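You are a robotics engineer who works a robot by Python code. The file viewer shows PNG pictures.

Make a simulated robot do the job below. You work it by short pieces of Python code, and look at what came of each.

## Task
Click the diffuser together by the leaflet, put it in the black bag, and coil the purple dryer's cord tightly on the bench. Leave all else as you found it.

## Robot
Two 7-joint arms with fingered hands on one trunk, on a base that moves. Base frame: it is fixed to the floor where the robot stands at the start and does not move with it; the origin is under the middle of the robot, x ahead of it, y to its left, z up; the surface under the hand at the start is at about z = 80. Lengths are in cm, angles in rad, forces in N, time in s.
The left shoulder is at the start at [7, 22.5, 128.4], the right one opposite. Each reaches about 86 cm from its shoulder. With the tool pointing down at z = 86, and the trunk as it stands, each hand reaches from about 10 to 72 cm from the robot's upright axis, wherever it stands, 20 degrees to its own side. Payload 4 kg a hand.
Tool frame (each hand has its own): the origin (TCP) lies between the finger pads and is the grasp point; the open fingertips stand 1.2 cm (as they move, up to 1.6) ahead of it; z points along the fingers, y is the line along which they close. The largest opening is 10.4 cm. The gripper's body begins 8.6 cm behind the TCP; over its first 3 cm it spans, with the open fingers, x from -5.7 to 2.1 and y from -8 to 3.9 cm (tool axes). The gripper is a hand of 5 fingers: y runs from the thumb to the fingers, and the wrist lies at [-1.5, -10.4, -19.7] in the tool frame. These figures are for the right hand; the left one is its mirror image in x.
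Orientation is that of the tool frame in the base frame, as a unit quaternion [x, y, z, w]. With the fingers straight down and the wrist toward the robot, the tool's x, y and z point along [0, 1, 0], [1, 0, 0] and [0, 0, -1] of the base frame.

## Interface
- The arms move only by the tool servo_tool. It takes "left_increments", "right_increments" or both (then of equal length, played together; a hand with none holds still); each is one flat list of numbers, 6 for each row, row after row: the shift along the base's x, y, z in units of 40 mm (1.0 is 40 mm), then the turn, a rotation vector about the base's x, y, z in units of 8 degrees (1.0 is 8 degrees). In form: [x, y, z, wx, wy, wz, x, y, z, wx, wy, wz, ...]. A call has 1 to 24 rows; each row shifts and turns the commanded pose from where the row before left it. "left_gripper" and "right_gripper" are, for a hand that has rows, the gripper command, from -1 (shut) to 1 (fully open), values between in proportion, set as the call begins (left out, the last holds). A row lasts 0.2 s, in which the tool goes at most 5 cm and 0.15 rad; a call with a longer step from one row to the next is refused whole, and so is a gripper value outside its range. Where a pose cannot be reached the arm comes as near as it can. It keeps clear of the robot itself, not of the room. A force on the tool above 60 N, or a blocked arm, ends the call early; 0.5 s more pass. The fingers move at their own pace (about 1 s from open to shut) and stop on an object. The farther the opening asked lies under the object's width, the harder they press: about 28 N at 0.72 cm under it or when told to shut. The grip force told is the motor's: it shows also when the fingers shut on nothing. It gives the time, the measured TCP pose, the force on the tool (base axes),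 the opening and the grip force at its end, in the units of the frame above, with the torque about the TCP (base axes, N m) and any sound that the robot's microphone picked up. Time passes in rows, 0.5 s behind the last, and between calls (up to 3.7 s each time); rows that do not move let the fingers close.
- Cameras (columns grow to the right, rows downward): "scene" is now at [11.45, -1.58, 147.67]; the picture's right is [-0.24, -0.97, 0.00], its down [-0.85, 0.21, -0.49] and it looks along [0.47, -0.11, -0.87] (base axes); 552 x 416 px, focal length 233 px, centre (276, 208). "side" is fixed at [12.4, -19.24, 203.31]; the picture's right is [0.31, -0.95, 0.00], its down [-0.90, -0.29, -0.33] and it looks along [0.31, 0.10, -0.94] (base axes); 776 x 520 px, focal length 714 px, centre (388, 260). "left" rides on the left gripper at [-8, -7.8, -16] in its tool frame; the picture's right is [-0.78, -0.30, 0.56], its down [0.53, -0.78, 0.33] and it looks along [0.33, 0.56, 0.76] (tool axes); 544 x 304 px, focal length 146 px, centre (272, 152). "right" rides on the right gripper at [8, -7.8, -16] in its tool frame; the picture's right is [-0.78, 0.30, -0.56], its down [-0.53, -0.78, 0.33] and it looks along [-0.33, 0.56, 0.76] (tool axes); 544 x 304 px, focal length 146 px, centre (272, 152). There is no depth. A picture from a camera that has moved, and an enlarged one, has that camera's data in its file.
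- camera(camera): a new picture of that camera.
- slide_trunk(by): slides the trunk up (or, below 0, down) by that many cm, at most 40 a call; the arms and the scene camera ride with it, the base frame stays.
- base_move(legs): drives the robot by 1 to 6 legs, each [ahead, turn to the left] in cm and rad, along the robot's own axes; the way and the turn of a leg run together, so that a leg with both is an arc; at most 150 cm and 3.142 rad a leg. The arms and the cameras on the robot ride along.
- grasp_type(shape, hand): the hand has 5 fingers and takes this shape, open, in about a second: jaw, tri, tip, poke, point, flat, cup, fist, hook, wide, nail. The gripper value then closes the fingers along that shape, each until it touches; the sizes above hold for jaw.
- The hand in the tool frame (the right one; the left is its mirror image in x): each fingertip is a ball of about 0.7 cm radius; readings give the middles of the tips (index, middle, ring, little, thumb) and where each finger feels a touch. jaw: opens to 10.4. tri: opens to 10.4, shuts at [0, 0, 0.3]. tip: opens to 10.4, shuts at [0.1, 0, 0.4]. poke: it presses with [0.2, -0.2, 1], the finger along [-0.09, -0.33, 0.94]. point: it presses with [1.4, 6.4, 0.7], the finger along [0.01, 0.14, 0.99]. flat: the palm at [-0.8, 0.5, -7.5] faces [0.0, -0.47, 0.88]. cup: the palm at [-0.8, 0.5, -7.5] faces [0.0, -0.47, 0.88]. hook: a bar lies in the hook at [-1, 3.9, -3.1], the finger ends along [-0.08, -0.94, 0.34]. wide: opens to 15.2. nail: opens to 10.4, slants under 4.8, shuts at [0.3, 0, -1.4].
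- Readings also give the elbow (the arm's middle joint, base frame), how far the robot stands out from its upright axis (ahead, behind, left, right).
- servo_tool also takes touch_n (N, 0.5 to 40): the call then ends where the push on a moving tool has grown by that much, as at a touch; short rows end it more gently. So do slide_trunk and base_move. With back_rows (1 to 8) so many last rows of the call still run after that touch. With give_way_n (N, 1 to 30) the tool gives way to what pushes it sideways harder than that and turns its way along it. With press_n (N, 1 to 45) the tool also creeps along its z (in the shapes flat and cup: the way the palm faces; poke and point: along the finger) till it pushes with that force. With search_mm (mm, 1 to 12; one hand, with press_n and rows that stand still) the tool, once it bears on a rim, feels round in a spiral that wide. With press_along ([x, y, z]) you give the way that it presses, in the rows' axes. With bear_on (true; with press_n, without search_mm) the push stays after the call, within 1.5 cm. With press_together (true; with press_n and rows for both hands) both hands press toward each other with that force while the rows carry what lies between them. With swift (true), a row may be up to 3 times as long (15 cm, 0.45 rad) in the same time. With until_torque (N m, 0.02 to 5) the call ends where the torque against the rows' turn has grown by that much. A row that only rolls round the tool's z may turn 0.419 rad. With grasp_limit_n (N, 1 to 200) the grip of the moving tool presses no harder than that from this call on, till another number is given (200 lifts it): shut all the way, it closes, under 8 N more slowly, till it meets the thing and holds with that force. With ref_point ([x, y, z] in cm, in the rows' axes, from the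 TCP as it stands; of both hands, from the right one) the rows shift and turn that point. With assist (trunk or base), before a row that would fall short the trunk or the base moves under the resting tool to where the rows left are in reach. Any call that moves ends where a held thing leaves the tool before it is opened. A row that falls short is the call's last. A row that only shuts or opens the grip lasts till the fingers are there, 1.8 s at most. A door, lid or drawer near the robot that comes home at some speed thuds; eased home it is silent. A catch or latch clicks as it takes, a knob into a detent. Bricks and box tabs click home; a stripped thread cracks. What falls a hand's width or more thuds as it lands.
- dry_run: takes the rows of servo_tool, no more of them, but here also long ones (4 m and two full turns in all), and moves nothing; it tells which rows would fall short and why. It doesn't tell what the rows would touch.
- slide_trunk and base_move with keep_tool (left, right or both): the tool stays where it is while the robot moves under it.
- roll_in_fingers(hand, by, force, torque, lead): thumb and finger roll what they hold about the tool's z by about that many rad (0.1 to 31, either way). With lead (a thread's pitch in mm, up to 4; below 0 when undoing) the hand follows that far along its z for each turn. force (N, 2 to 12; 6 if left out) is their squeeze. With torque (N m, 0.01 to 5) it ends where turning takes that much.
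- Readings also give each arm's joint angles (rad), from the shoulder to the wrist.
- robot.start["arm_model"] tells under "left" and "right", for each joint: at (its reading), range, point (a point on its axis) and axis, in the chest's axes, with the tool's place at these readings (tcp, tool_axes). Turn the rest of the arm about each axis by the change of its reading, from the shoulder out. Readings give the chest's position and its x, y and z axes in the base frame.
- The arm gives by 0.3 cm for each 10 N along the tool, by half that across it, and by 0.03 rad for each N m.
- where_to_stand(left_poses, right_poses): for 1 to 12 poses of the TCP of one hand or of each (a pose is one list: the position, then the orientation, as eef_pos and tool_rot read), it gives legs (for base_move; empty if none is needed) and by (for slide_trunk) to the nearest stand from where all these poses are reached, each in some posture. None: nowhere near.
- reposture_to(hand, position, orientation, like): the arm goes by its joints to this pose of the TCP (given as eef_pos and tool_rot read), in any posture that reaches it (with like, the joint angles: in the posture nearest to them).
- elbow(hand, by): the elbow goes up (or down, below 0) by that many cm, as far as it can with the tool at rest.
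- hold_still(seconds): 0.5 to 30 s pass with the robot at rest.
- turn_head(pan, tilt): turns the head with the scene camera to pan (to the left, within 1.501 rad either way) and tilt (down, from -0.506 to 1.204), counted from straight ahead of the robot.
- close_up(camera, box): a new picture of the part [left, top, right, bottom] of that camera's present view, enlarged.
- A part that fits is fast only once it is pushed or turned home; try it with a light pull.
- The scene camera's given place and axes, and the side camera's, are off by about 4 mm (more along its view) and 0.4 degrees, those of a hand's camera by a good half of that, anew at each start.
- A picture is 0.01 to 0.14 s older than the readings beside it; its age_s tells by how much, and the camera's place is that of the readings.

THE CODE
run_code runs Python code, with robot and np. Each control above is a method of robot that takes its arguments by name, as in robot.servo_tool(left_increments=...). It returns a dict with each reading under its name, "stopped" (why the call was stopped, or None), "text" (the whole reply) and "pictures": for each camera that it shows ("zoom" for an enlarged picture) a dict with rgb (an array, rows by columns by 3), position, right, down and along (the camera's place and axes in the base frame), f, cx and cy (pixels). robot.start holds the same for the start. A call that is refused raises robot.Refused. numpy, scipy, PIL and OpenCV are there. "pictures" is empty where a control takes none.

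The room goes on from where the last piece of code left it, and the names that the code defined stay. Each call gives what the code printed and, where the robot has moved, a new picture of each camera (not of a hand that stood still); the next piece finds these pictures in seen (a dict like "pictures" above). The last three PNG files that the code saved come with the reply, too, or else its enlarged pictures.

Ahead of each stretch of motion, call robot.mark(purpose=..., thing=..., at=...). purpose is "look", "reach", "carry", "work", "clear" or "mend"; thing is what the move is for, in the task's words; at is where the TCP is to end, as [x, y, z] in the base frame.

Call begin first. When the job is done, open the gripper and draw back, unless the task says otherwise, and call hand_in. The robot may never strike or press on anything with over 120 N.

Request:
begin()

```text
The code runs in /workdir/runs/start0.
time_s: 0.0
left_eef_pos: [42.07, 13.16, 101.9]
left_tool_rot: [0.707, 0.707, 0.0, 0.0]
left_wrist_force: [0.0, -0.5, 0.1]
left_moment: [-0.03, -0.01, -0.01]
left_gripper_width: 10.34
left_finger_force: 0.0
left_shape: jaw
left_fingertips: [[-0.58, 5.75, 0.35], [1.02, 5.93, 0.41], [2.81, 6.04, 0.03], [4.39, 5.76, -1.97], [0.06, -5.85, 0.24]]
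left_joint angles: [0.215, 0.07, -0.363, 2.41, -0.098, -1.981, 0.319]
left_elbow: [15.76, 24.3, 96.68]
right_eef_pos: [49.99, -27.82, 96.52]
right_tool_rot: [0.707, 0.707, 0.0, 0.0]
right_wrist_force: [0.3, -0.9, -0.3]
right_moment: [0.01, -0.07, -0.01]
right_gripper_width: 10.38
right_finger_force: 0.0
right_shape: jaw
right_fingertips: [[0.61, 5.75, 0.25], [-1.12, 5.87, 0.34], [-2.86, 5.89, -0.03], [-4.26, 5.72, -1.97], [0.09, -5.92, 0.19]]
right_joint angles: [0.194, 0.55, -0.124, 2.096, 0.426, -1.531, 0.361]
right_elbow: [14.31, -39.73, 100.85]
trunk travel left (down, up): [-77.9, 16.1]
robot x, y, heading: [-0.01, -0.12, 0.001]
stands out: [57.6, 27.0, 30.8, 47.0]
chest position: [0.02, 0.08, 128.39]
chest axes: [[1.0, 0.0, -0.0001], [0.0, 1.0, 0.0001], [0.0001, -0.0001, 1.0]]
head pan, tilt: [-0.239, 1.063]
at 0 s; pictures: scene, right, left, side
```

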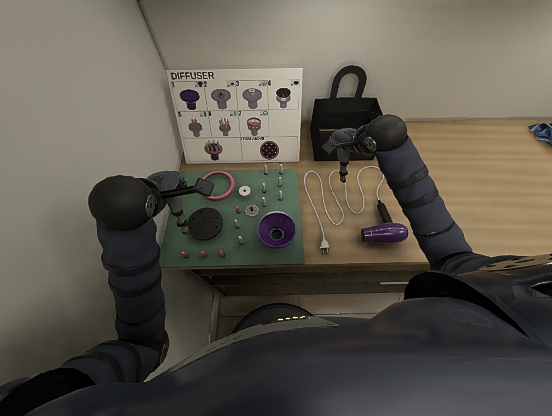

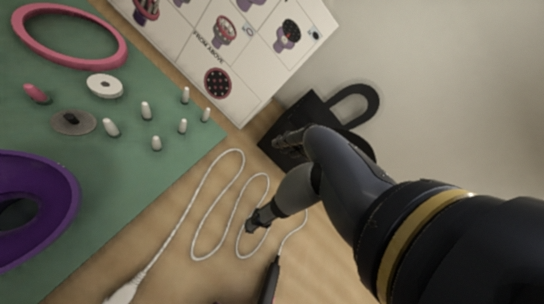

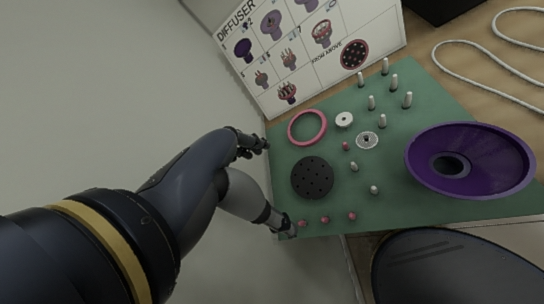

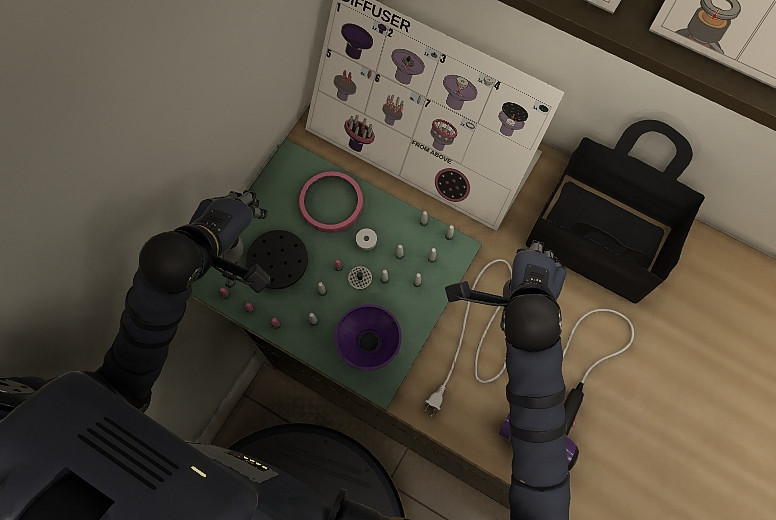

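```python
from PIL import Image
import os, json
def save(p, name, scale=1):
    im = Image.fromarray(np.asarray(p['rgb']).astype(np.uint8))
    if scale!=1: im = im.resize((int(im.width*scale), int(im.height*scale)), Image.LANCZOS)
    im.save(name)
r = robot.close_up(camera='side', box=[300,0,570,180])
z1=r['pictures']['zoom']; print(z1['rgb'].shape, {k:v for k,v in z1.items() if k!='rgb'})
save(z1,'a.png')
r = robot.close_up(camera='scene', box=[160,62,310,170])
z2=r['pictures']['zoom']; save(z2,'b.png')
r = robot.close_up(camera='side', box=[200,160,480,400])
z3=r['pictures']['zoom']; save(z3,'c.png')
print(os.getcwd())
print(robot.start.keys())
print(robot.start['arm_model'])
```

```text
(520, 776, 3) {'position': array([ 12.4 , -19.24, 203.31]), 'right': array([ 0.3084, -0.9513,  0.    ]), 'down': array([-0.8978, -0.291 , -0.3305]), 'along': array([ 0.3144,  0.1019, -0.9438]), 'f': 2053.1, 'cx': 252.9, 'cy': 747.3, 'age_s': 0.076}
/workdir/runs/start0
dict_keys(['stopped', 'text', 'time_s', 'left_eef_pos', 'left_tool_rot', 'left_wrist_force', 'left_moment', 'left_gripper_width', 'left_finger_force', 'left_shape', 'left_fingertips', 'left_joint angles', 'left_elbow', 'right_eef_pos', 'right_tool_rot', 'right_wrist_force', 'right_moment', 'right_gripper_width', 'right_finger_force', 'right_shape', 'right_fingertips', 'right_joint angles', 'right_elbow', 'trunk travel left (down, up)', 'robot x, y, heading', 'stands out', 'chest position', 'chest axes', 'head pan, tilt', 'pictures', 'arm_model'])
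{'left': {'at': [0.2145, 0.06929, -0.36268, 2.40995, -0.09774, -1.9806, 0.3194], 'range': [[-1.15192, 2.96706], [-0.40143, 2.56563], [-2.56563, 2.56563], [0.03491, 2.51327], [-2.86234, 2.86234], [-2.00713, 2.00713], [-3.00197, 3.00197]], 'point': [[6.98, 15.51, 0.01], [6.98, 22.51, 0.01], [9.09, 23.19, -9.64], [15.83, 24.08, -31.81], [22.0, 20.79, -24.5], [31.61, 14.72, -6.74], [34.92, 14.72, -11.13]], 'axis': [[0.0, -1.0, 0.0001], [0.977, 0.0, 0.213], [-0.2125, -0.0692, 0.9747], [-0.3329, -0.9327, -0.1388], [-0.4556, 0.288, -0.8423], [-0.2507, -0.9494, -0.189], [-0.6019, 0.0, 0.7986]], 'slides': [False, False, False, False, False, False, False], 'tcp': [42.05, 13.22, -26.46], 'tool_axes': [[0.0, 1.0, 0.0], [1.0, 0.0, 0.0001], [0.0001, 0.0, -1.0]]}, 'right': {'at': [0.1946, 0.55013, -0.12357, 2.09631, 0.42638, -1.531, 0.36128], 'range': [[-1.15192, 2.96706], [-0.40143, 2.56563], [-2.56563, 2.56563], [0.03491, 2.51327], [-2.86234, 2.86234], [-2.00713, 2.00713], [-3.00197, 3.00197]], 'point': [[6.98, -15.49, 0.01], [6.98, -22.49, 0.01], [8.62, -27.67, -8.27], [14.4, -39.53, -27.33], [23.31, -36.83, -23.38], [39.55, -29.38, -12.19], [42.86, -29.38, -16.58]], 'axis': [[0.0, -1.0, 0.0001], [-0.9811, 0.0, -0.1934], [0.1649, -0.5228, -0.8363], [0.0205, -0.8459, 0.5329], [0.7703, 0.3532, 0.531], [0.2823, -0.9354, 0.2127], [0.602, 0.0001, -0.7985]], 'slides': [False, False, False, False, False, False, False], 'tcp': [50.0, -27.88, -31.91], 'tool_axes': [[-0.0001, 1.0, 0.0], [1.0, 0.0001, 0.0002], [0.0002, 0.0, -1.0]]}}
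at 0 s; pictures: a.png, b.png, c.png
```

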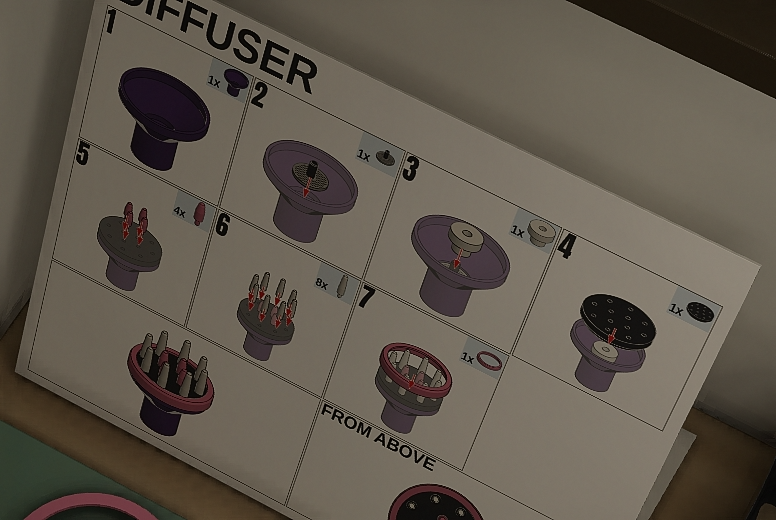

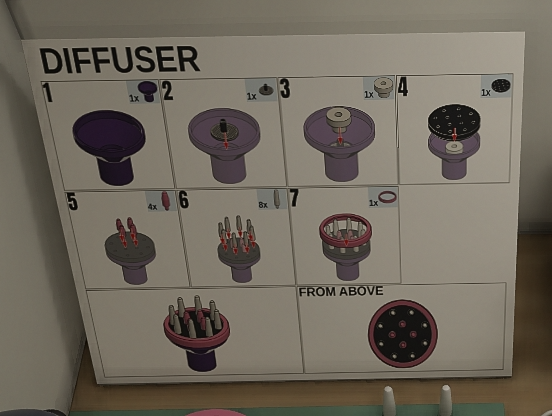

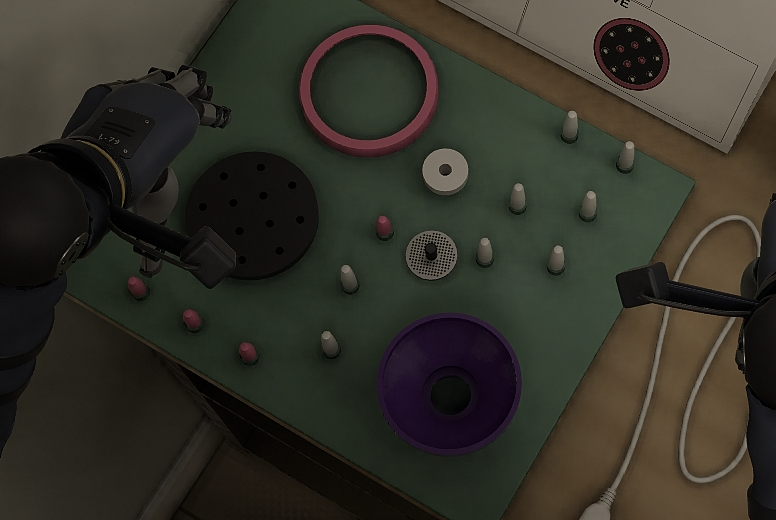

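```python
def bright(rgb, g=0.6):
    a = np.asarray(rgb).astype(float)/255
    return (np.clip(a,0,1)**g*255).astype(np.uint8)
def zoom(cam, box, name=None, g=0.65):
    r = robot.close_up(camera=cam, box=box)
    z = r['pictures']['zoom']
    if name: Image.fromarray(bright(z['rgb'],g)).save(name)
    return z
zoom('side',[375,20,505,115],'a.png')
zoom('side',[430,55,560,150],'b.png')
zoom('side',[320,55,450,155],'c.png')
```

```text
at 0 s; pictures: a.png, b.png, c.png
```

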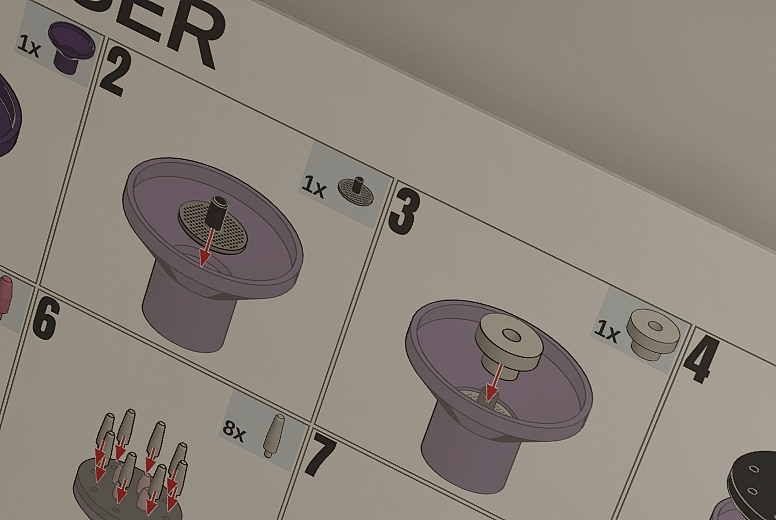

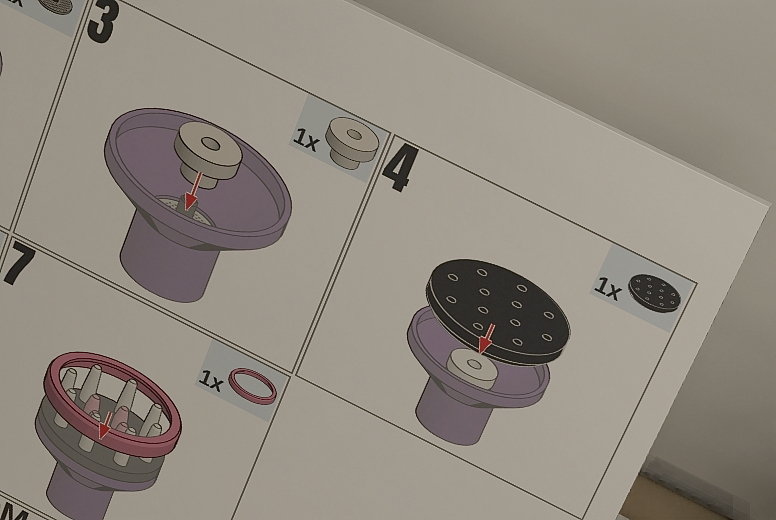

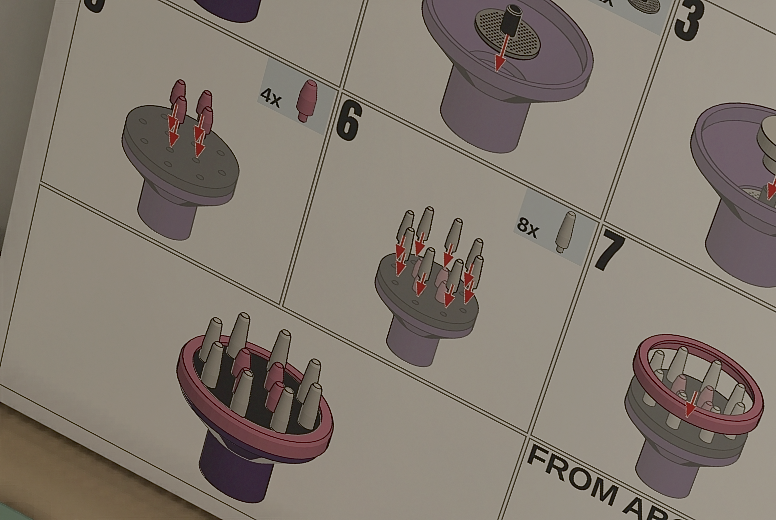

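```python
zoom('side',[395,110,525,210],'a.png')
zoom('side',[315,215,445,302],'b.png')
zoom('side',[305,285,435,372],'c.png')
```

```text
at 0 s; pictures: a.png, b.png, c.png
```

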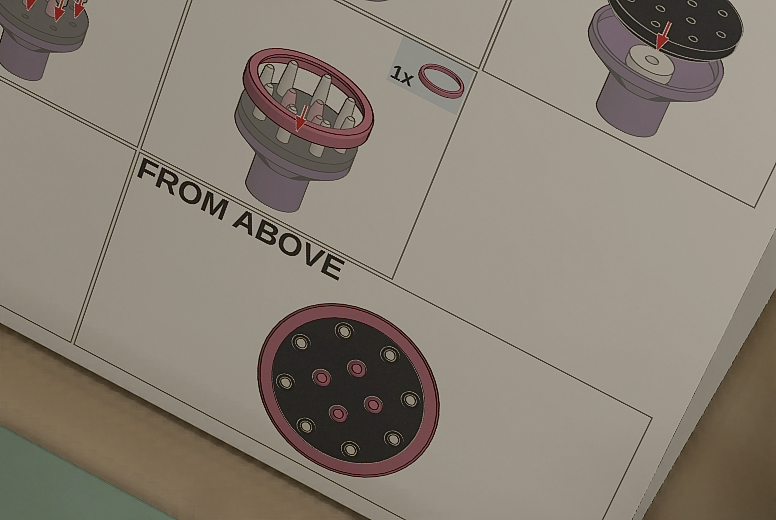

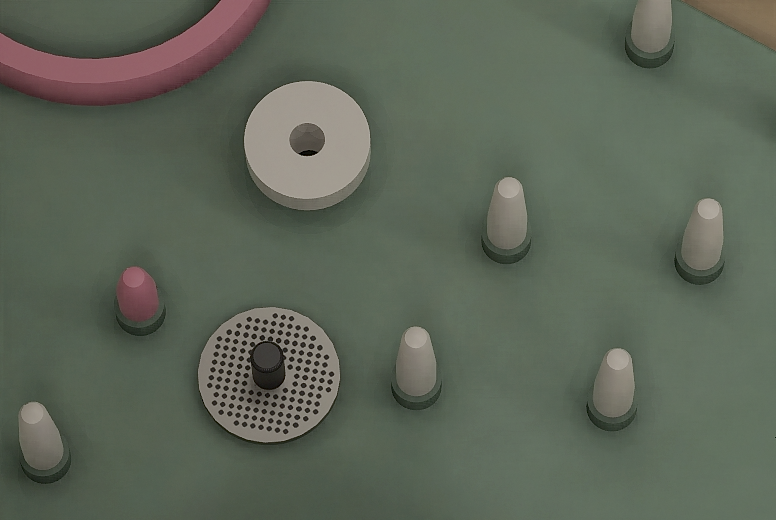

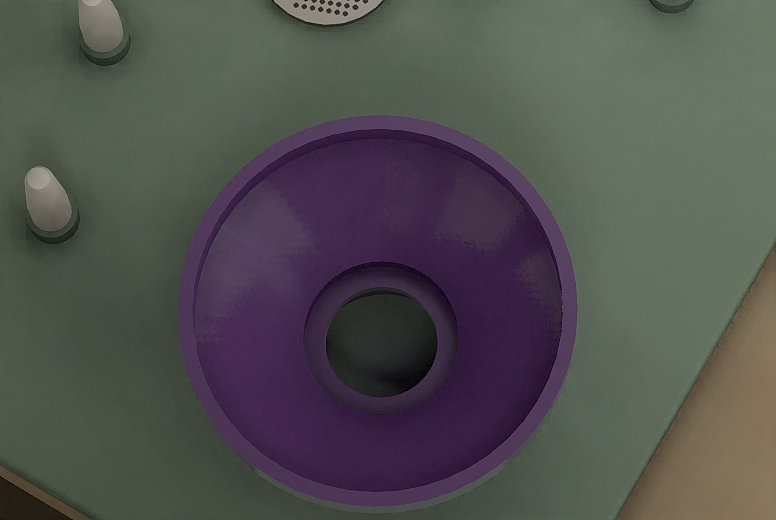

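```python
zl1=zoom('left',[330,50,540,205],'a.png')
zl2=zoom('left',[270,95,420,240],'b.png')
zr1=zoom('right',[0,0,240,170],'c.png')
```

```text
at 0 s; pictures: a.png, b.png, c.png
```

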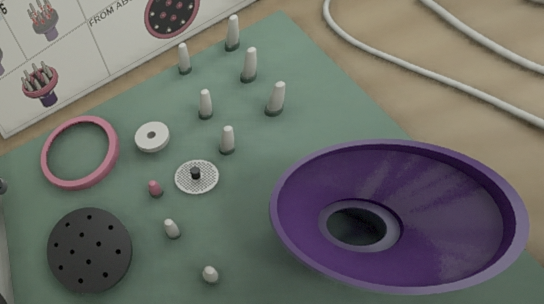

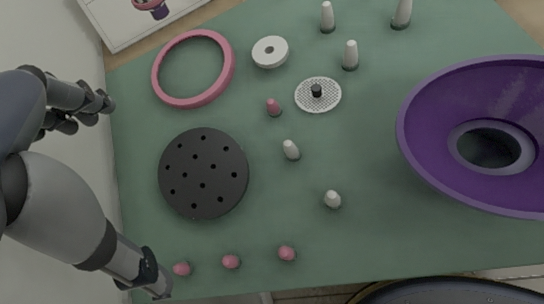

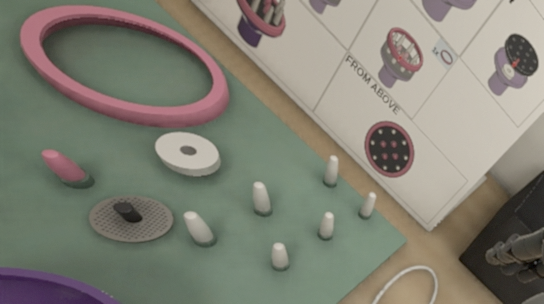

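```python
zs1=zoom('scene',[160,155,310,268],'a.png')
zs2=zoom('scene',[290,140,440,262],'b.png')
zd2=zoom('side',[500,110,740,310],'c.png',0.45)
```

```text
at 0 s; pictures: a.png, b.png, c.png
```

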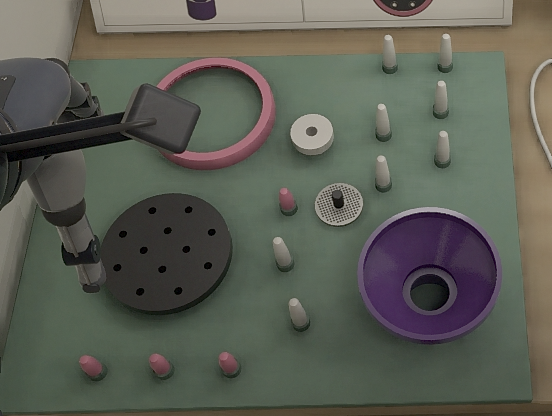

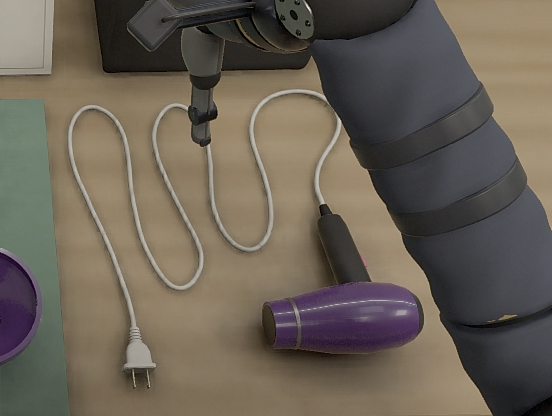

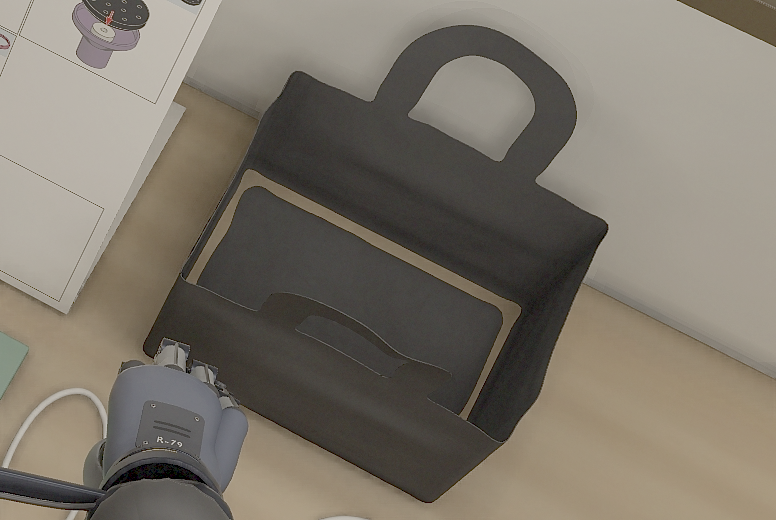

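```python
import cv2
from scipy.spatial.transform import Rotation as Rot
from scipy.optimize import least_squares
def ray(p,u,v):
    d = np.array(p['along'])+np.array(p['right'])*(u-p['cx'])/p['f']+np.array(p['down'])*(v-p['cy'])/p['f']
    return np.array(p['position'],float), d/np.linalg.norm(d)
def onz(p,u,v,z):
    o,d=ray(p,u,v); return o+d*(z-o[2])/d[2]
def proj(p,X):
    X=np.asarray(X,float); d=X-np.array(p['position'])
    w=d@np.array(p['along'])
    return np.stack([p['cx']+p['f']*(d@np.array(p['right']))/w, p['cy']+p['f']*(d@np.array(p['down']))/w],-1)
def tri(rays):
    A=np.zeros((3,3));b=np.zeros(3)
    for o,d in rays:
        M=np.eye(3)-np.outer(d,d);A+=M;b+=M@o
    X=np.linalg.solve(A,b)
    return X,[float(np.linalg.norm((np.eye(3)-np.outer(d,d))@(X-o))) for o,d in rays]
np.set_printoptions(precision=2,suppress=True,linewidth=150)
def ortho(p,x0,x1,y0,y1,z,res=20,g=0.6):
    # top view: up = +x, left = +y
    H=int((x1-x0)*res);W=int((y1-y0)*res)
    xs=x1-(np.arange(H)+.5)/res; ys=y1-(np.arange(W)+.5)/res
    X,Y=np.meshgrid(xs,ys,indexing='ij')
    uv=proj(p,np.stack([X,Y,np.full_like(X,z)],-1))-0.5
    return cv2.remap(bright(p['rgb'],g),uv[...,0].astype(np.float32),uv[...,1].astype(np.float32),cv2.INTER_CUBIC)
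P0={c:robot.start['pictures'][c] for c in robot.start['pictures']}
for c in P0: print(c,{k:v for k,v in P0[c].items() if k!='rgb'})
# rough triangulation: hub hole, mesh post, pin tips
obs={'hub':[(z3,445,170),(zs1,312,131),(zl1,151.5,135),(zr1,188,151)],
     'post':[(z3,431,247),(zs1,337.5,194),(zl1,195,171),(zr1,122,207)],
     'pinfar':[(z3,630,145),(zs1,445,37),(zl1,234,18),(zr1,371,195)],
     'pink':[(z3,383,219),(zs1,284,191),(zl1,151,182),(zr1,48,155)]}
for k,v in obs.items():
    print(k,*tri([ray(*a) for a in v]))
    print('   2',*tri([ray(*a) for a in v[2:]]))
for n,(u,v) in {'matFR':(693,182),'matNR':(497,520)}.items(): print(n,onz(z3,u,v,80))
print(onz(zs1,503,52,80),onz(zs1,532,400,80))
```

```text
scene {'position': array([ 11.45,  -1.58, 147.67]), 'right': array([-0.24, -0.97,  0.  ]), 'down': array([-0.85,  0.21, -0.49]), 'along': array([ 0.47, -0.11, -0.87]), 'f': 233.3, 'cx': 276.0, 'cy': 208.0, 'age_s': 0.066}
right {'position': array([ 42.21, -19.96, 112.45]), 'right': array([ 0.3 , -0.78,  0.56]), 'down': array([-0.78, -0.53, -0.33]), 'along': array([ 0.56, -0.33, -0.76]), 'f': 146.0, 'cx': 272.0, 'cy': 152.0, 'age_s': 0.063}
left {'position': array([ 34.33,   5.17, 117.93]), 'right': array([-0.3 , -0.78, -0.56]), 'down': array([-0.78,  0.53, -0.33]), 'along': array([ 0.56,  0.33, -0.76]), 'f': 146.0, 'cx': 272.0, 'cy': 152.0, 'age_s': 0.098}
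side {'position': array([ 12.4 , -19.24, 203.31]), 'right': array([ 0.31, -0.95,  0.  ]), 'down': array([-0.9 , -0.29, -0.33]), 'along': array([ 0.31,  0.1 , -0.94]), 'f': 714.3, 'cx': 388.0, 'cy': 260.0, 'age_s': 0.076}
hub [55.44 -1.27 83.1 ] [0.27261746965836353, 0.42714006423167267, 0.3169240386556551, 0.367071368703104]
   2 [55.82 -1.03 82.95] [0.08058096464280974, 0.08058096464278447]
post [48.72 -2.24 82.68] [0.17779641288789208, 0.44980946777937736, 0.23097167356268994, 0.4170351713832435]
   2 [48.93 -1.99 82.66] [0.15846802458689543, 0.15846802458690978]
pinfar [ 61.26 -15.22  85.4 ] [0.2026230155383817, 0.33304102254106266, 0.2087314858183986, 0.34482441135634834]
   2 [ 61.49 -15.07  85.45] [0.09363987307769392, 0.09363987307767899]
pink [49.51  2.15 83.83] [0.23942600613839168, 0.46432969784792216, 0.40944226387466265, 0.2731352599699995]
   2 [49.79  2.43 83.79] [0.03625455633134446, 0.03625455633134118]
matFR [ 61.73 -21.23  80.  ]
matNR [ 29.45 -14.13  80.  ]
[ 61.97 -21.67  80.  ] [ 27.85 -14.19  80.  ]
at 0 s; pictures: none, as the robot has not moved
```

```python
zb_s=zoom('scene',[246,205,310,257],'a.png',0.5)
zp_s=zoom('scene',[178,196,242,246],'b.png',0.45)
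zb_r=zoom('right',[0,140,150,290],'c.png',0.5)
```

```text
at 0 s; pictures: a.png, b.png, c.png
```

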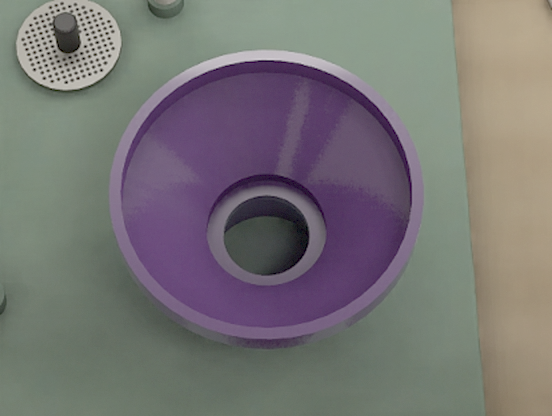

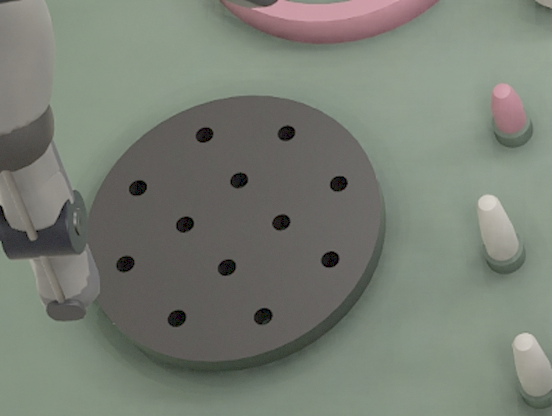

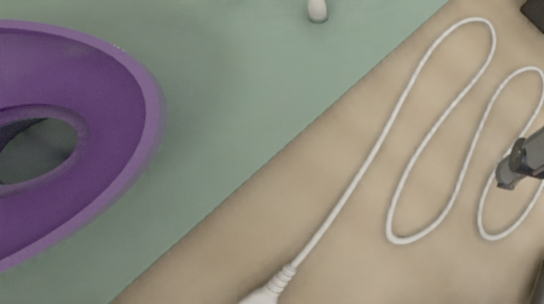

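```python
from PIL import ImageDraw
tips_side={'w1':(570,115),'w2':(629,146),'w3':(518,188),'w4':(590,196),'w5':(485,242),'w6':(558,250),'w7':(346,270),'w8':(327,336),'p1':(383,220),'p2':(133,282),'p3':(189,315),'p4':(245,348)}
tips_scene={'w1':(388,38),'w2':(445,37),'w3':(381,106),'w4':(441,84),'w5':(381,159),'w6':(443,134),'w7':(277,241),'w8':(293,302),'p1':(284,191),'p2':(84,360),'p3':(155,358),'p4':(224,356)}
pins0={}
for k in tips_side:
    zz=85.3 if k[0]=='w' else 83.8
    a=onz(z3,*tips_side[k],zz); b=onz(zs1,*tips_scene[k],zz)
    X,e=tri([ray(z3,*tips_side[k]),ray(zs1,*tips_scene[k])])
    pins0[k]=(a+b)/2
    print(k,a,b,X,np.array(e))
SIZE={'side':(776,520),'scene':(552,416),'left':(544,304),'right':(544,304)}
def zoom_at(cam,P,X,k=6):
    W,H=SIZE[cam]; uv=proj(P,X); w=W/k;h=H/k
    l=int(round(min(max(uv[0]-w/2,0),W-w)));t=int(round(min(max(uv[1]-h/2,0),H-h)))
    return zoom(cam,[l,t,min(W,l+int(round(w))),min(H,t+int(round(h)))])
def crop_at(p,X,half,out=200,g=0.7):
    uv=proj(p,X); d=(np.asarray(X)-p['position'])@p['along']; hp=half*p['f']/d
    s=out/(2*hp)
    M=np.array([[s,0,out/2-0.5-s*(uv[0]-0.5)],[0,s,out/2-0.5-s*(uv[1]-0.5)]])
    im=cv2.warpAffine(bright(p['rgb'],g),M,(out,out),flags=cv2.INTER_CUBIC)
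    q=dict(p); q['rgb']=im; q['f']=p['f']*s; q['cx']=out/2+s*(p['cx']-uv[0]); q['cy']=out/2+s*(p['cy']-uv[1])
    return q
PZ={}
for cam in ['side','scene','left','right']:
    for k,X in pins0.items():
        uv=proj(P0[cam],X)
        if not(5<uv[0]<SIZE[cam][0]-5 and 5<uv[1]<SIZE[cam][1]-5): continue
        PZ[cam,k]=zoom_at(cam,P0[cam],X-[0,0,1.5])
def mosaic(ims,n):
    h,w=ims[0].shape[:2]; ims=list(ims)
    while len(ims)%n: ims.append(np.zeros_like(ims[0]))
    return np.vstack([np.hstack(ims[i:i+n]) for i in range(0,len(ims),n)])
for cam,nm in [('scene','a.png'),('left','b.png'),('right','c.png')]:
    ims=[crop_at(PZ[cam,k],pins0[k]-[0,0,2],3,240)['rgb'] for k in pins0 if (cam,k) in PZ]
    Image.fromarray(mosaic(ims,4)).save(nm)
```

```text
w1 [62.18 -9.89 85.3 ] [ 62.1  -10.22  85.3 ] [ 61.95 -10.05  85.62] [0.16 0.16]
w2 [ 61.03 -15.3   85.3 ] [ 60.97 -15.37  85.3 ] [ 61.01 -15.34  85.29] [0.04 0.04]
w3 [54.72 -7.75 85.3 ] [54.79 -7.97 85.3 ] [54.49 -7.86 85.81] [0.07 0.07]
w4 [ 55.86 -13.52  85.3 ] [ 55.86 -13.7   85.3 ] [ 55.71 -13.59  85.59] [0.07 0.07]
w5 [49.49 -6.63 85.3 ] [49.44 -6.82 85.3 ] [49.37 -6.73 85.52] [0.09 0.09]
w6 [ 50.65 -12.41  85.3 ] [ 50.65 -12.56  85.3 ] [ 50.52 -12.47  85.57] [0.06 0.06]
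w7 [43.83  3.2  85.3 ] [43.85  2.98 85.3 ] [43.66  3.03 85.76] [0.09 0.09]
w8 [38.25  2.78 85.3 ] [38.33  2.58 85.3 ] [38.05  2.59 86.04] [0.06 0.06]
p1 [49.19  2.05 83.8 ] [49.19  1.78 83.8 ] [49.    1.86 84.23] [0.12 0.12]
p2 [37.98 19.48 83.8 ] [38.06 19.08 83.8 ] [37.83 19.08 84.41] [0.19 0.19]
p3 [36.8  14.16 83.8 ] [36.93 13.76 83.8 ] [36.52 13.65 84.97] [0.18 0.18]
p4 [35.64  8.92 83.8 ] [35.83  8.58 83.8 ] [35.29  8.44 85.38] [0.12 0.12]
at 0 s; pictures: a.png, b.png, c.png
```

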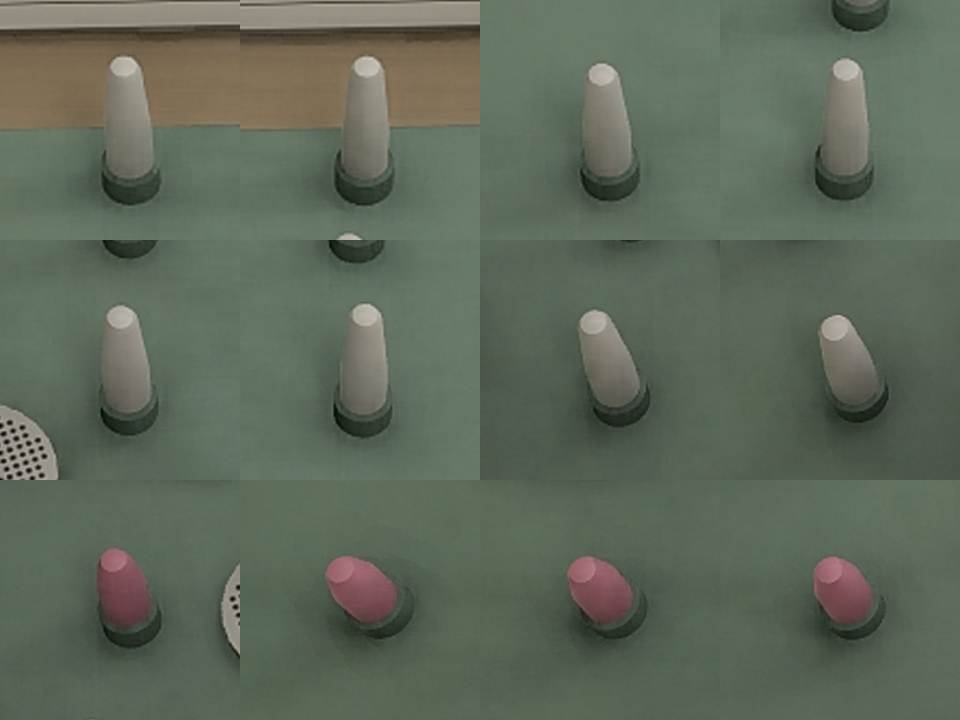

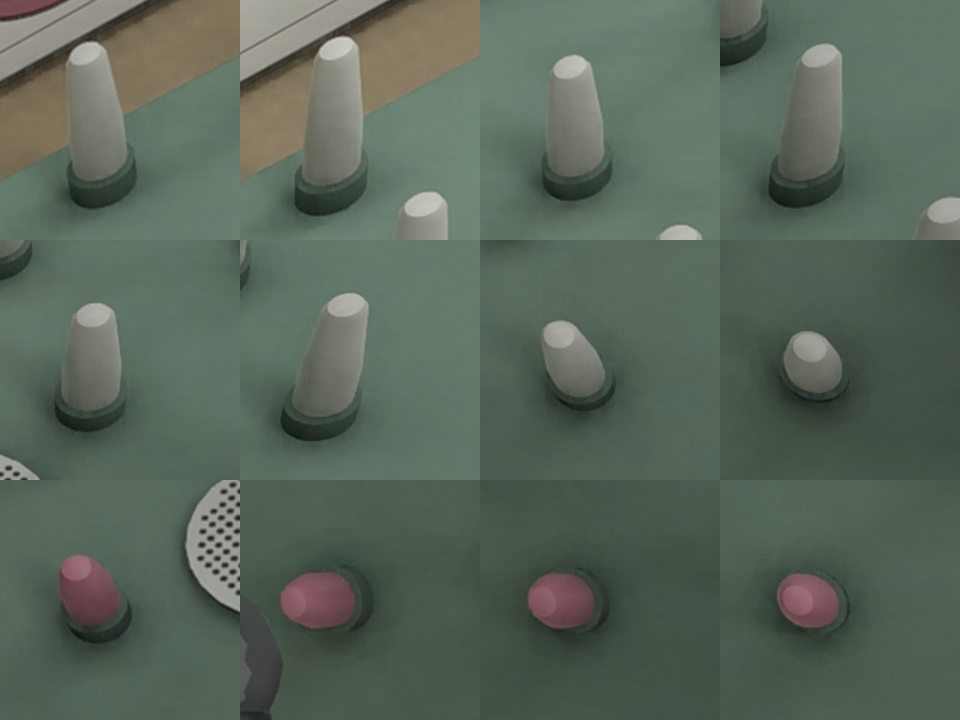

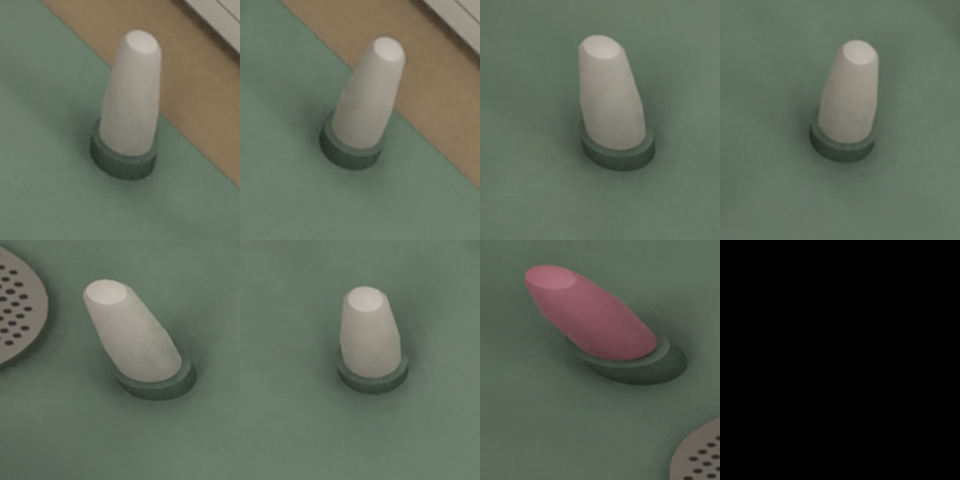

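```python
from scipy import ndimage as ndi
def gray(rgb): return np.asarray(rgb).astype(np.float32).mean(-1)
def rect(p,X,half,res,ch=None):
    n=int(2*half*res); g=(np.arange(n)+.5)/res-half
    A,B=np.meshgrid(g,g,indexing='ij')
    uv=proj(p,np.stack([X[0]-A,X[1]-B,np.full_like(A,X[2])],-1))-0.5
    im=gray(p['rgb']) if ch is None else ch(np.asarray(p['rgb']).astype(np.float32))
    return cv2.remap(im,uv[...,0].astype(np.float32),uv[...,1].astype(np.float32),cv2.INTER_CUBIC,borderMode=cv2.BORDER_REPLICATE),g
def find_disc(p,X,rs,sign=1,search=0.8,res=60,ch=None,sig=1.5):
    # sign=1: inside brighter
    half=search+max(rs)+0.2
    im,g=rect(p,X,half,res,ch)
    im=np.log(np.maximum(im,1)+10)
    ga=ndi.gaussian_filter(im,sig,order=(1,0)); gb=ndi.gaussian_filter(im,sig,order=(0,1))
    best=None
    th=np.linspace(0,2*np.pi,48,endpoint=False)
    m=np.abs(g)<=search; idx=np.where(m)[0]
    I,J=np.meshgrid(idx,idx,indexing='ij')
    for r in rs:
        S=np.zeros(I.shape)
        for t in th:
            c,s=np.cos(t),np.sin(t)
            co=[I+r*res*c,J+r*res*s]
            v=-sign*(ndi.map_coordinates(ga,co,order=1)*c+ndi.map_coordinates(gb,co,order=1)*s)
            S+=np.sign(v)*np.sqrt(np.abs(v))
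        i,j=np.unravel_index(S.argmax(),S.shape)
        if best is None or S[i,j]>best[0]:
            di=dj=0
            if 0<i<S.shape[0]-1: di=0.5*(S[i-1,j]-S[i+1,j])/(S[i-1,j]-2*S[i,j]+S[i+1,j])
            if 0<j<S.shape[1]-1: dj=0.5*(S[i,j-1]-S[i,j+1])/(S[i,j-1]-2*S[i,j]+S[i,j+1])
            best=(S[i,j]/48,r,np.array([X[0]-g[idx[i]]-di/res,X[1]-g[idx[j]]-dj/res,X[2]]))
    return best
def draw_circ(q,C,r,col=(255,0,0),im=None,n=40):
    th=np.linspace(0,2*np.pi,n,endpoint=False)
    uv=proj(q,np.stack([C[0]+r*np.cos(th),C[1]+r*np.sin(th),np.full(n,C[2])],-1))
    im=q['rgb'] if im is None else im
    for u,v in uv:
        if 0<=u<im.shape[1] and 0<=v<im.shape[0]: cv2.circle(im,(int(u),int(v)),0,col,-1)
OBS={}  # (cam,name)->point on ray in nominal cam
ims=[]
for (cam,k),p in PZ.items():
    s,r,C=find_disc(p,pins0[k],[0.3,0.33,0.36],1,0.9,res=50)
    OBS[cam,k]=C
    q=crop_at(p,C,1,100); draw_circ(q,C,r); ims.append(q['rgb'])
    print(cam,k,round(s,3),r,C,end=' | ')
Image.fromarray(mosaic(ims,12)).save('a.png')
```

```text
side w1 0.27 0.36 [ 62.27 -10.07  85.3 ] | side w2 0.284 0.36 [ 61.1  -15.36  85.3 ] | side w3 0.293 0.36 [54.79 -7.8  85.3 ] | side w4 0.281 0.36 [ 55.97 -13.6   85.3 ] | side w5 0.303 0.36 [49.52 -6.64 85.3 ] | side w6 0.304 0.36 [ 50.7  -12.43  85.3 ] | side w7 0.305 0.36 [43.91  3.22 85.3 ] | side w8 0.308 0.36 [38.29  2.83 85.3 ] | side p1 0.247 0.36 [49.21  2.07 83.8 ] | side p2 0.224 0.36 [38.08 19.54 83.8 ] | side p3 0.244 0.36 [36.92 14.28 83.8 ] | side p4 0.25 0.36 [35.76  8.99 83.8 ] | scene w1 0.294 0.36 [ 62.13 -10.25  85.3 ] | scene w2 0.292 0.36 [ 61.   -15.48  85.3 ] | scene w3 0.28 0.36 [54.69 -8.01 85.3 ] | scene w4 0.277 0.36 [ 55.88 -13.75  85.3 ] | scene w5 0.29 0.36 [49.46 -6.85 85.3 ] | scene w6 0.282 0.36 [ 50.64 -12.6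   85.3 ] | scene w7 0.289 0.36 [43.87  2.91 85.3 ] | scene w8 0.314 0.36 [38.3   2.51 85.3 ] | scene p1 0.22 0.36 [49.18  1.75 83.8 ] | scene p2 0.208 0.36 [38.11 19.05 83.8 ] | scene p3 0.22 0.36 [36.97 13.83 83.8 ] | scene p4 0.223 0.36 [35.82  8.59 83.8 ] | left w1 0.37 0.36 [62.85 -9.83 85.3 ] | left w2 0.377 0.36 [ 61.67 -15.16  85.3 ] | left w3 0.28 0.36 [55.26 -7.54 85.3 ] | left w4 0.282 0.36 [ 56.45 -13.4   85.3 ] | left w5 0.28 0.36 [49.92 -6.37 85.3 ] | left w6 0.279 0.36 [ 51.11 -12.23  85.3 ] | left w7 0.31 0.36 [44.26  3.58 85.3 ] | left w8 0.323 0.36 [38.6   3.18 85.3 ] | left p1 0.232 0.36 [49.63  2.41 83.8 ] | left p2 0.23 0.36 [38.35 20.12 83.8 ] | left p3 0.238 0.36 [37.17 14.77 83.8 ] | left p4 0.19 0.36 [35.99  9.37 83.8 ] | right w1 0.253 0.36 [63.01 -9.85 85.3 ] | right w2 0.26 0.36 [ 61.85 -15.14  85.3 ] | right w3 0.257 0.36 [55.51 -7.56 85.3 ] | right w4 0.264 0.36 [ 56.69 -13.38  85.3 ] | right w5 0.262 0.36 [50.22 -6.39 85.3 ] | right w6 0.266 0.36 [ 51.4  -12.22  85.3 ] | right p1 0.21 0.36 [49.91  2.39 83.8 ] |
at 0 s; pictures: a.png
```

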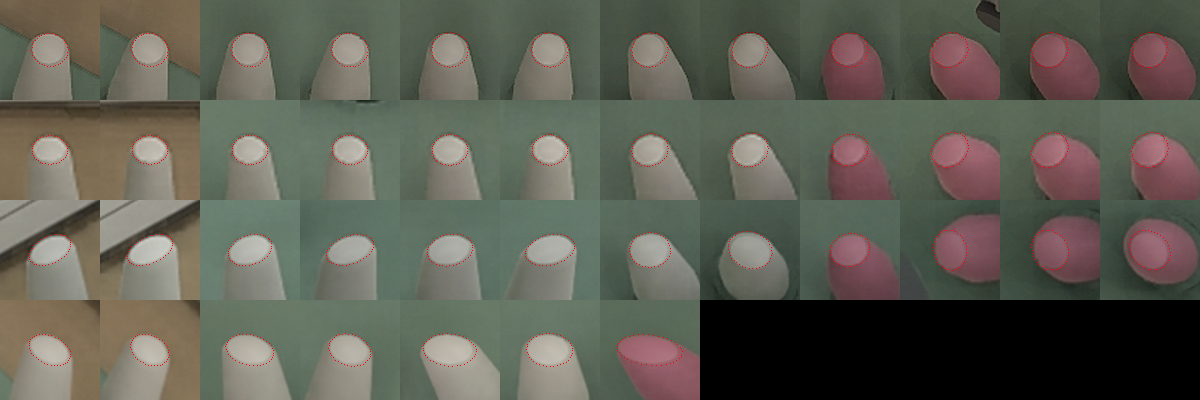

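```python
for (cam,k),p in PZ.items():
    s,r,C=find_disc(p,OBS[cam,k],[0.325],1,0.2,res=80)
    OBS[cam,k]=C
holes_px=[(204,134),(286,133),(339,183),(330,259),(263,316),(177,318),(125,264),(138,187),(239,180),(281,222),(227,267),(185,224)]
H0=[onz(zp_s,u,v,81.8) for u,v in holes_px]
pc=np.mean(H0,0); print(pc,[round(np.linalg.norm(h-pc),2) for h in H0])
ims=[]
for cam in ['side','scene','left']:
    p=zoom_at(cam,P0[cam],pc,4 if cam!='side' else 6); PZ[cam,'plate']=p
    offs={'side':[0,0.35,0],'scene':[0,0,0],'left':[0.35,0.8,0]}[cam]
    q=crop_at(p,pc,8,400,0.5)
    for i,h in enumerate(H0):
        s,r,C=find_disc(p,h+offs,[0.3,0.33,0.36],-1,0.6,res=40)
        print(cam,i,round(s,2),r,C,end=' | ')
        if s>0.12: OBS[cam,'h%d'%i]=C; draw_circ(q,C,r)
    ims.append(q['rgb'])
Image.fromarray(mosaic(ims,3)).save('a.png')
ims=[]
for cam in ['side','scene','left','right']:
    for k,X,rs in [('hub',np.array([55.6,-1.1,83.0]),np.arange(1.7,2.0,.03)),('mesh',np.array([48.8,-2.1,80.8]),np.arange(1.9,2.2,.03))]:
        p=zoom_at(cam,P0[cam],X); PZ[cam,k]=p
        q=crop_at(p,X,3.5,280)
        ims.append(q['rgb'])
Image.fromarray(mosaic(ims[0::2]+ims[1::2],4)).save('b.png')
```

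```text
[47.12 12.58 81.8 ] [np.float64(4.13), np.float64(4.09), np.float64(4.13), np.float64(4.1), np.float64(4.11), np.float64(4.11), np.float64(4.11), np.float64(4.11), np.float64(1.8), np.float64(1.8), np.float64(1.8), np.float64(1.79)]
side 0 0.49 0.36 [51.05 13.74 81.8 ] | side 1 0.49 0.36 [50.37 10.66 81.8 ] | side 2 0.49 0.36 [47.71  8.96 81.8 ] | side 3 0.49 0.36 [44.63  9.64 81.8 ] | side 4 0.47 0.36 [42.93 12.31 81.8 ] | side 5 0.08 0.36 [43.73 15.87 81.8 ] | side 6 0.46 0.36 [46.27 17.09 81.8 ] | side 7 0.48 0.36 [49.35 16.41 81.8 ] | side 8 0.47 0.36 [48.76 12.63 81.8 ] | side 9 0.47 0.36 [46.6  11.25 81.8 ] | side 10 0.47 0.36 [45.22 13.42 81.8 ] | side 11 0.47 0.36 [47.38 14.79 81.8 ] | scene 0 0.46 0.36 [51.13 13.29 81.8 ] | scene 1 0.45 0.36 [50.46 10.22 81.8 ] | scene 2 0.45 0.36 [47.82  8.53 81.8 ] | scene 3 0.46 0.36 [44.75  9.21 81.8 ] | scene 4 0.46 0.36 [43.05 11.86 81.8 ] | scene 5 0.45 0.36 [43.73 14.92 81.8 ] | scene 6 0.45 0.36 [46.37 16.61 81.8 ] | scene 7 0.44 0.36 [49.43 15.94 81.8 ] | scene 8 0.46 0.36 [48.85 12.19 81.8 ] | scene 9 0.46 0.36 [46.71 10.82 81.8 ] | scene 10 0.46 0.36 [45.33 12.96 81.8 ] | scene 11 0.46 0.36 [47.48 14.33 81.8 ] | left 0 0.42 0.36 [51.57 14.2  81.8 ] | left 1 0.44 0.36 [50.88 11.04 81.8 ] | left 2 0.45 0.36 [48.15  9.31 81.8 ] | left 3 0.46 0.36 [45.  10.  81.8] | left 4 0.44 0.36 [43.27 12.73 81.8 ] | left 5 0.42 0.36 [43.96 15.89 81.8 ] | left 6 0.42 0.36 [46.68 17.62 81.8 ] | left 7 0.41 0.36 [49.84 16.92 81.8 ] | left 8 0.43 0.36 [49.23 13.07 81.8 ] | left 9 0.45 0.36 [47.02 11.66 81.8 ] | left 10 0.44 0.36 [45.61 13.86 81.8 ] | left 11 0.43 0.36 [47.82 15.27 81.8 ] |
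at 0 s; pictures: a.png, b.png
```

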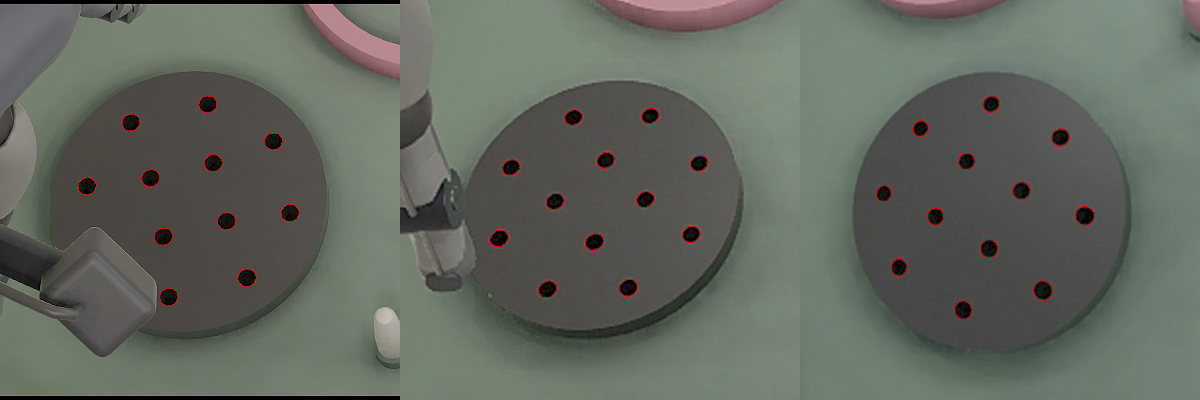

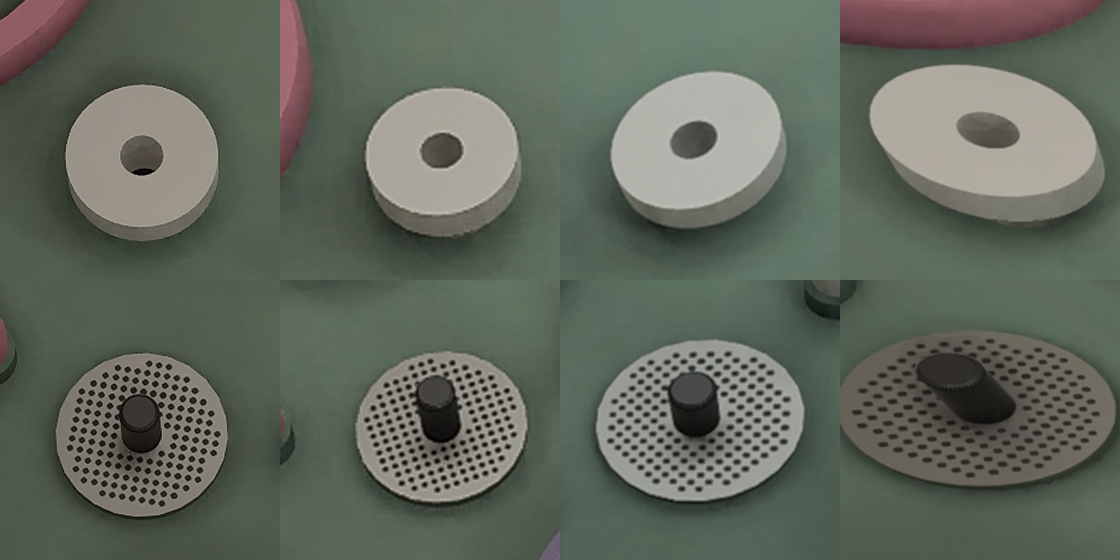

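```python
for cam in ['side','scene','left','right']:
    s,r,C=find_disc(PZ[cam,'hub'],np.array([55.6,-1.1,83.0]),[0.5,0.53,0.56],-1,0.8,res=40); OBS[cam,'hub']=C; print(cam,'hub',round(s,2),r,C)
    s,r,C=find_disc(PZ[cam,'mesh'],np.array([48.8,-2.1,80.8]),np.arange(2.05,2.25,.03),1,0.8,res=30); OBS[cam,'mesh']=C; print(cam,'mesh',round(s,2),r,C)
CAMS=['side','scene','left','right']
def corr(p,c):
    # c: 3 shift (cam axes), 3 rot (cam axes)
    R=np.array([p['right'],p['down'],p['along']]).T
    R2=R@Rot.from_rotvec(c[3:]).as_matrix()
    q=dict(p); q['position']=np.array(p['position'])+R@c[:3]; q['right'],q['down'],q['along']=R2.T
    return q
names=sorted({k for _,k in OBS})
UV={(c,k):proj(P0[c],OBS[c,k]) for c,k in OBS}
grp=lambda k:k[0] if k[0] in 'wp' or (k[0]=='h' and k!='hub') else k
G=['w','p','h','hub','mesh']
def unpack(x):
    cs={c:x[6*i:6*i+6] for i,c in enumerate(CAMS)}
    zs=dict(zip(G,x[24:29])); pts={k:np.array([*x[29+2*i:31+2*i],zs[grp(k)]]) for i,k in enumerate(names)}
    return cs,pts
SIG={'side':[.3,.3,.6,.005,.005,.005],'scene':[.3,.3,.6,.005,.005,.005],'left':[.15,.15,.3,.003,.003,.003],'right':[.15,.15,.3,.003,.003,.003]}
def res(x):
    cs,pts=unpack(x); R=[]
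    Q={c:corr(P0[c],cs[c]) for c in CAMS}
    for (c,k),uv in UV.items():
        d=np.linalg.norm(pts[k]-Q[c]['position'])
        R+=list((proj(Q[c],pts[k])-uv)*d/Q[c]['f']/0.025)
    for c in CAMS: R+=list(cs[c]/SIG[c])
    return np.array(R)
x0=np.concatenate([np.zeros(24),[85.3,83.8,81.8,83,80.8]]+[OBS['scene',k][:2] for k in names])
sol=least_squares(res,x0,loss='soft_l1',f_scale=2)
cs,pts=unpack(sol.x); print(np.sqrt(np.mean(sol.fun[:-24]**2))*0.025)
for c in CAMS: print(c,cs[c][:3],np.degrees(cs[c][3:]))
for k in names: print(k,pts[k])
cov=np.linalg.inv(sol.jac.T@sol.jac); print(np.sqrt(np.diag(cov))[24:33])
```

```text
side hub 0.45 0.56 [55.23 -1.27 83.  ]
side mesh 0.16 2.2299999999999986 [48.58 -2.24 80.8 ]
scene hub 0.41 0.56 [55.16 -1.57 83.  ]
scene mesh 0.19 2.2299999999999986 [48.63 -2.61 80.8 ]
left hub 0.41 0.56 [55.71 -0.99 83.  ]
left mesh 0.42 2.2299999999999986 [48.88 -2.06 80.8 ]
right hub 0.37 0.56 [55.95 -1.   83.  ]
right mesh 0.2 2.2299999999999986 [49.14 -1.91 80.8 ]
0.00947619079804133
side [-0.09 -0.15 -0.11] [ 0.17 -0.03 -0.03]
scene [-0.32 -0.34 -0.69] [ 0.01 -0.21  0.11]
left [ 0.1  -0.07  0.18] [ 0.06 -0.01 -0.07]
right [-0.06  0.12 -0.25] [ 0.08 -0.04 -0.01]
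h0 [51.3  13.9  82.57]
h1 [50.62 10.82 82.57]
h10 [45.48 13.57 82.57]
h11 [47.64 14.94 82.57]
h2 [47.97  9.13 82.57]
h3 [44.89  9.8  82.57]
h4 [43.2  12.46 82.57]
h5 [43.88 15.53 82.57]
h6 [46.53 17.22 82.57]
h7 [49.6  16.55 82.57]
h8 [49.01 12.79 82.57]
h9 [46.86 11.42 82.57]
hub [55.63 -0.98 83.28]
mesh [48.83 -2.02 81.32]
p1 [49.6   2.39 84.1 ]
p2 [38.45 19.84 84.1 ]
p3 [37.29 14.55 84.1 ]
p4 [36.12  9.26 84.1 ]
w1 [62.74 -9.74 85.51]
w2 [ 61.57 -15.03  85.51]
w3 [55.23 -7.47 85.51]
w4 [ 56.41 -13.28  85.51]
w5 [49.94 -6.31 85.51]
w6 [ 51.13 -12.11  85.51]
w7 [44.32  3.55 85.51]
w8 [38.68  3.15 85.51]
[0.31 0.32 0.34 0.33 0.34 0.21 0.18 0.21 0.16]
at 0 s; pictures: none, as the robot has not moved
```

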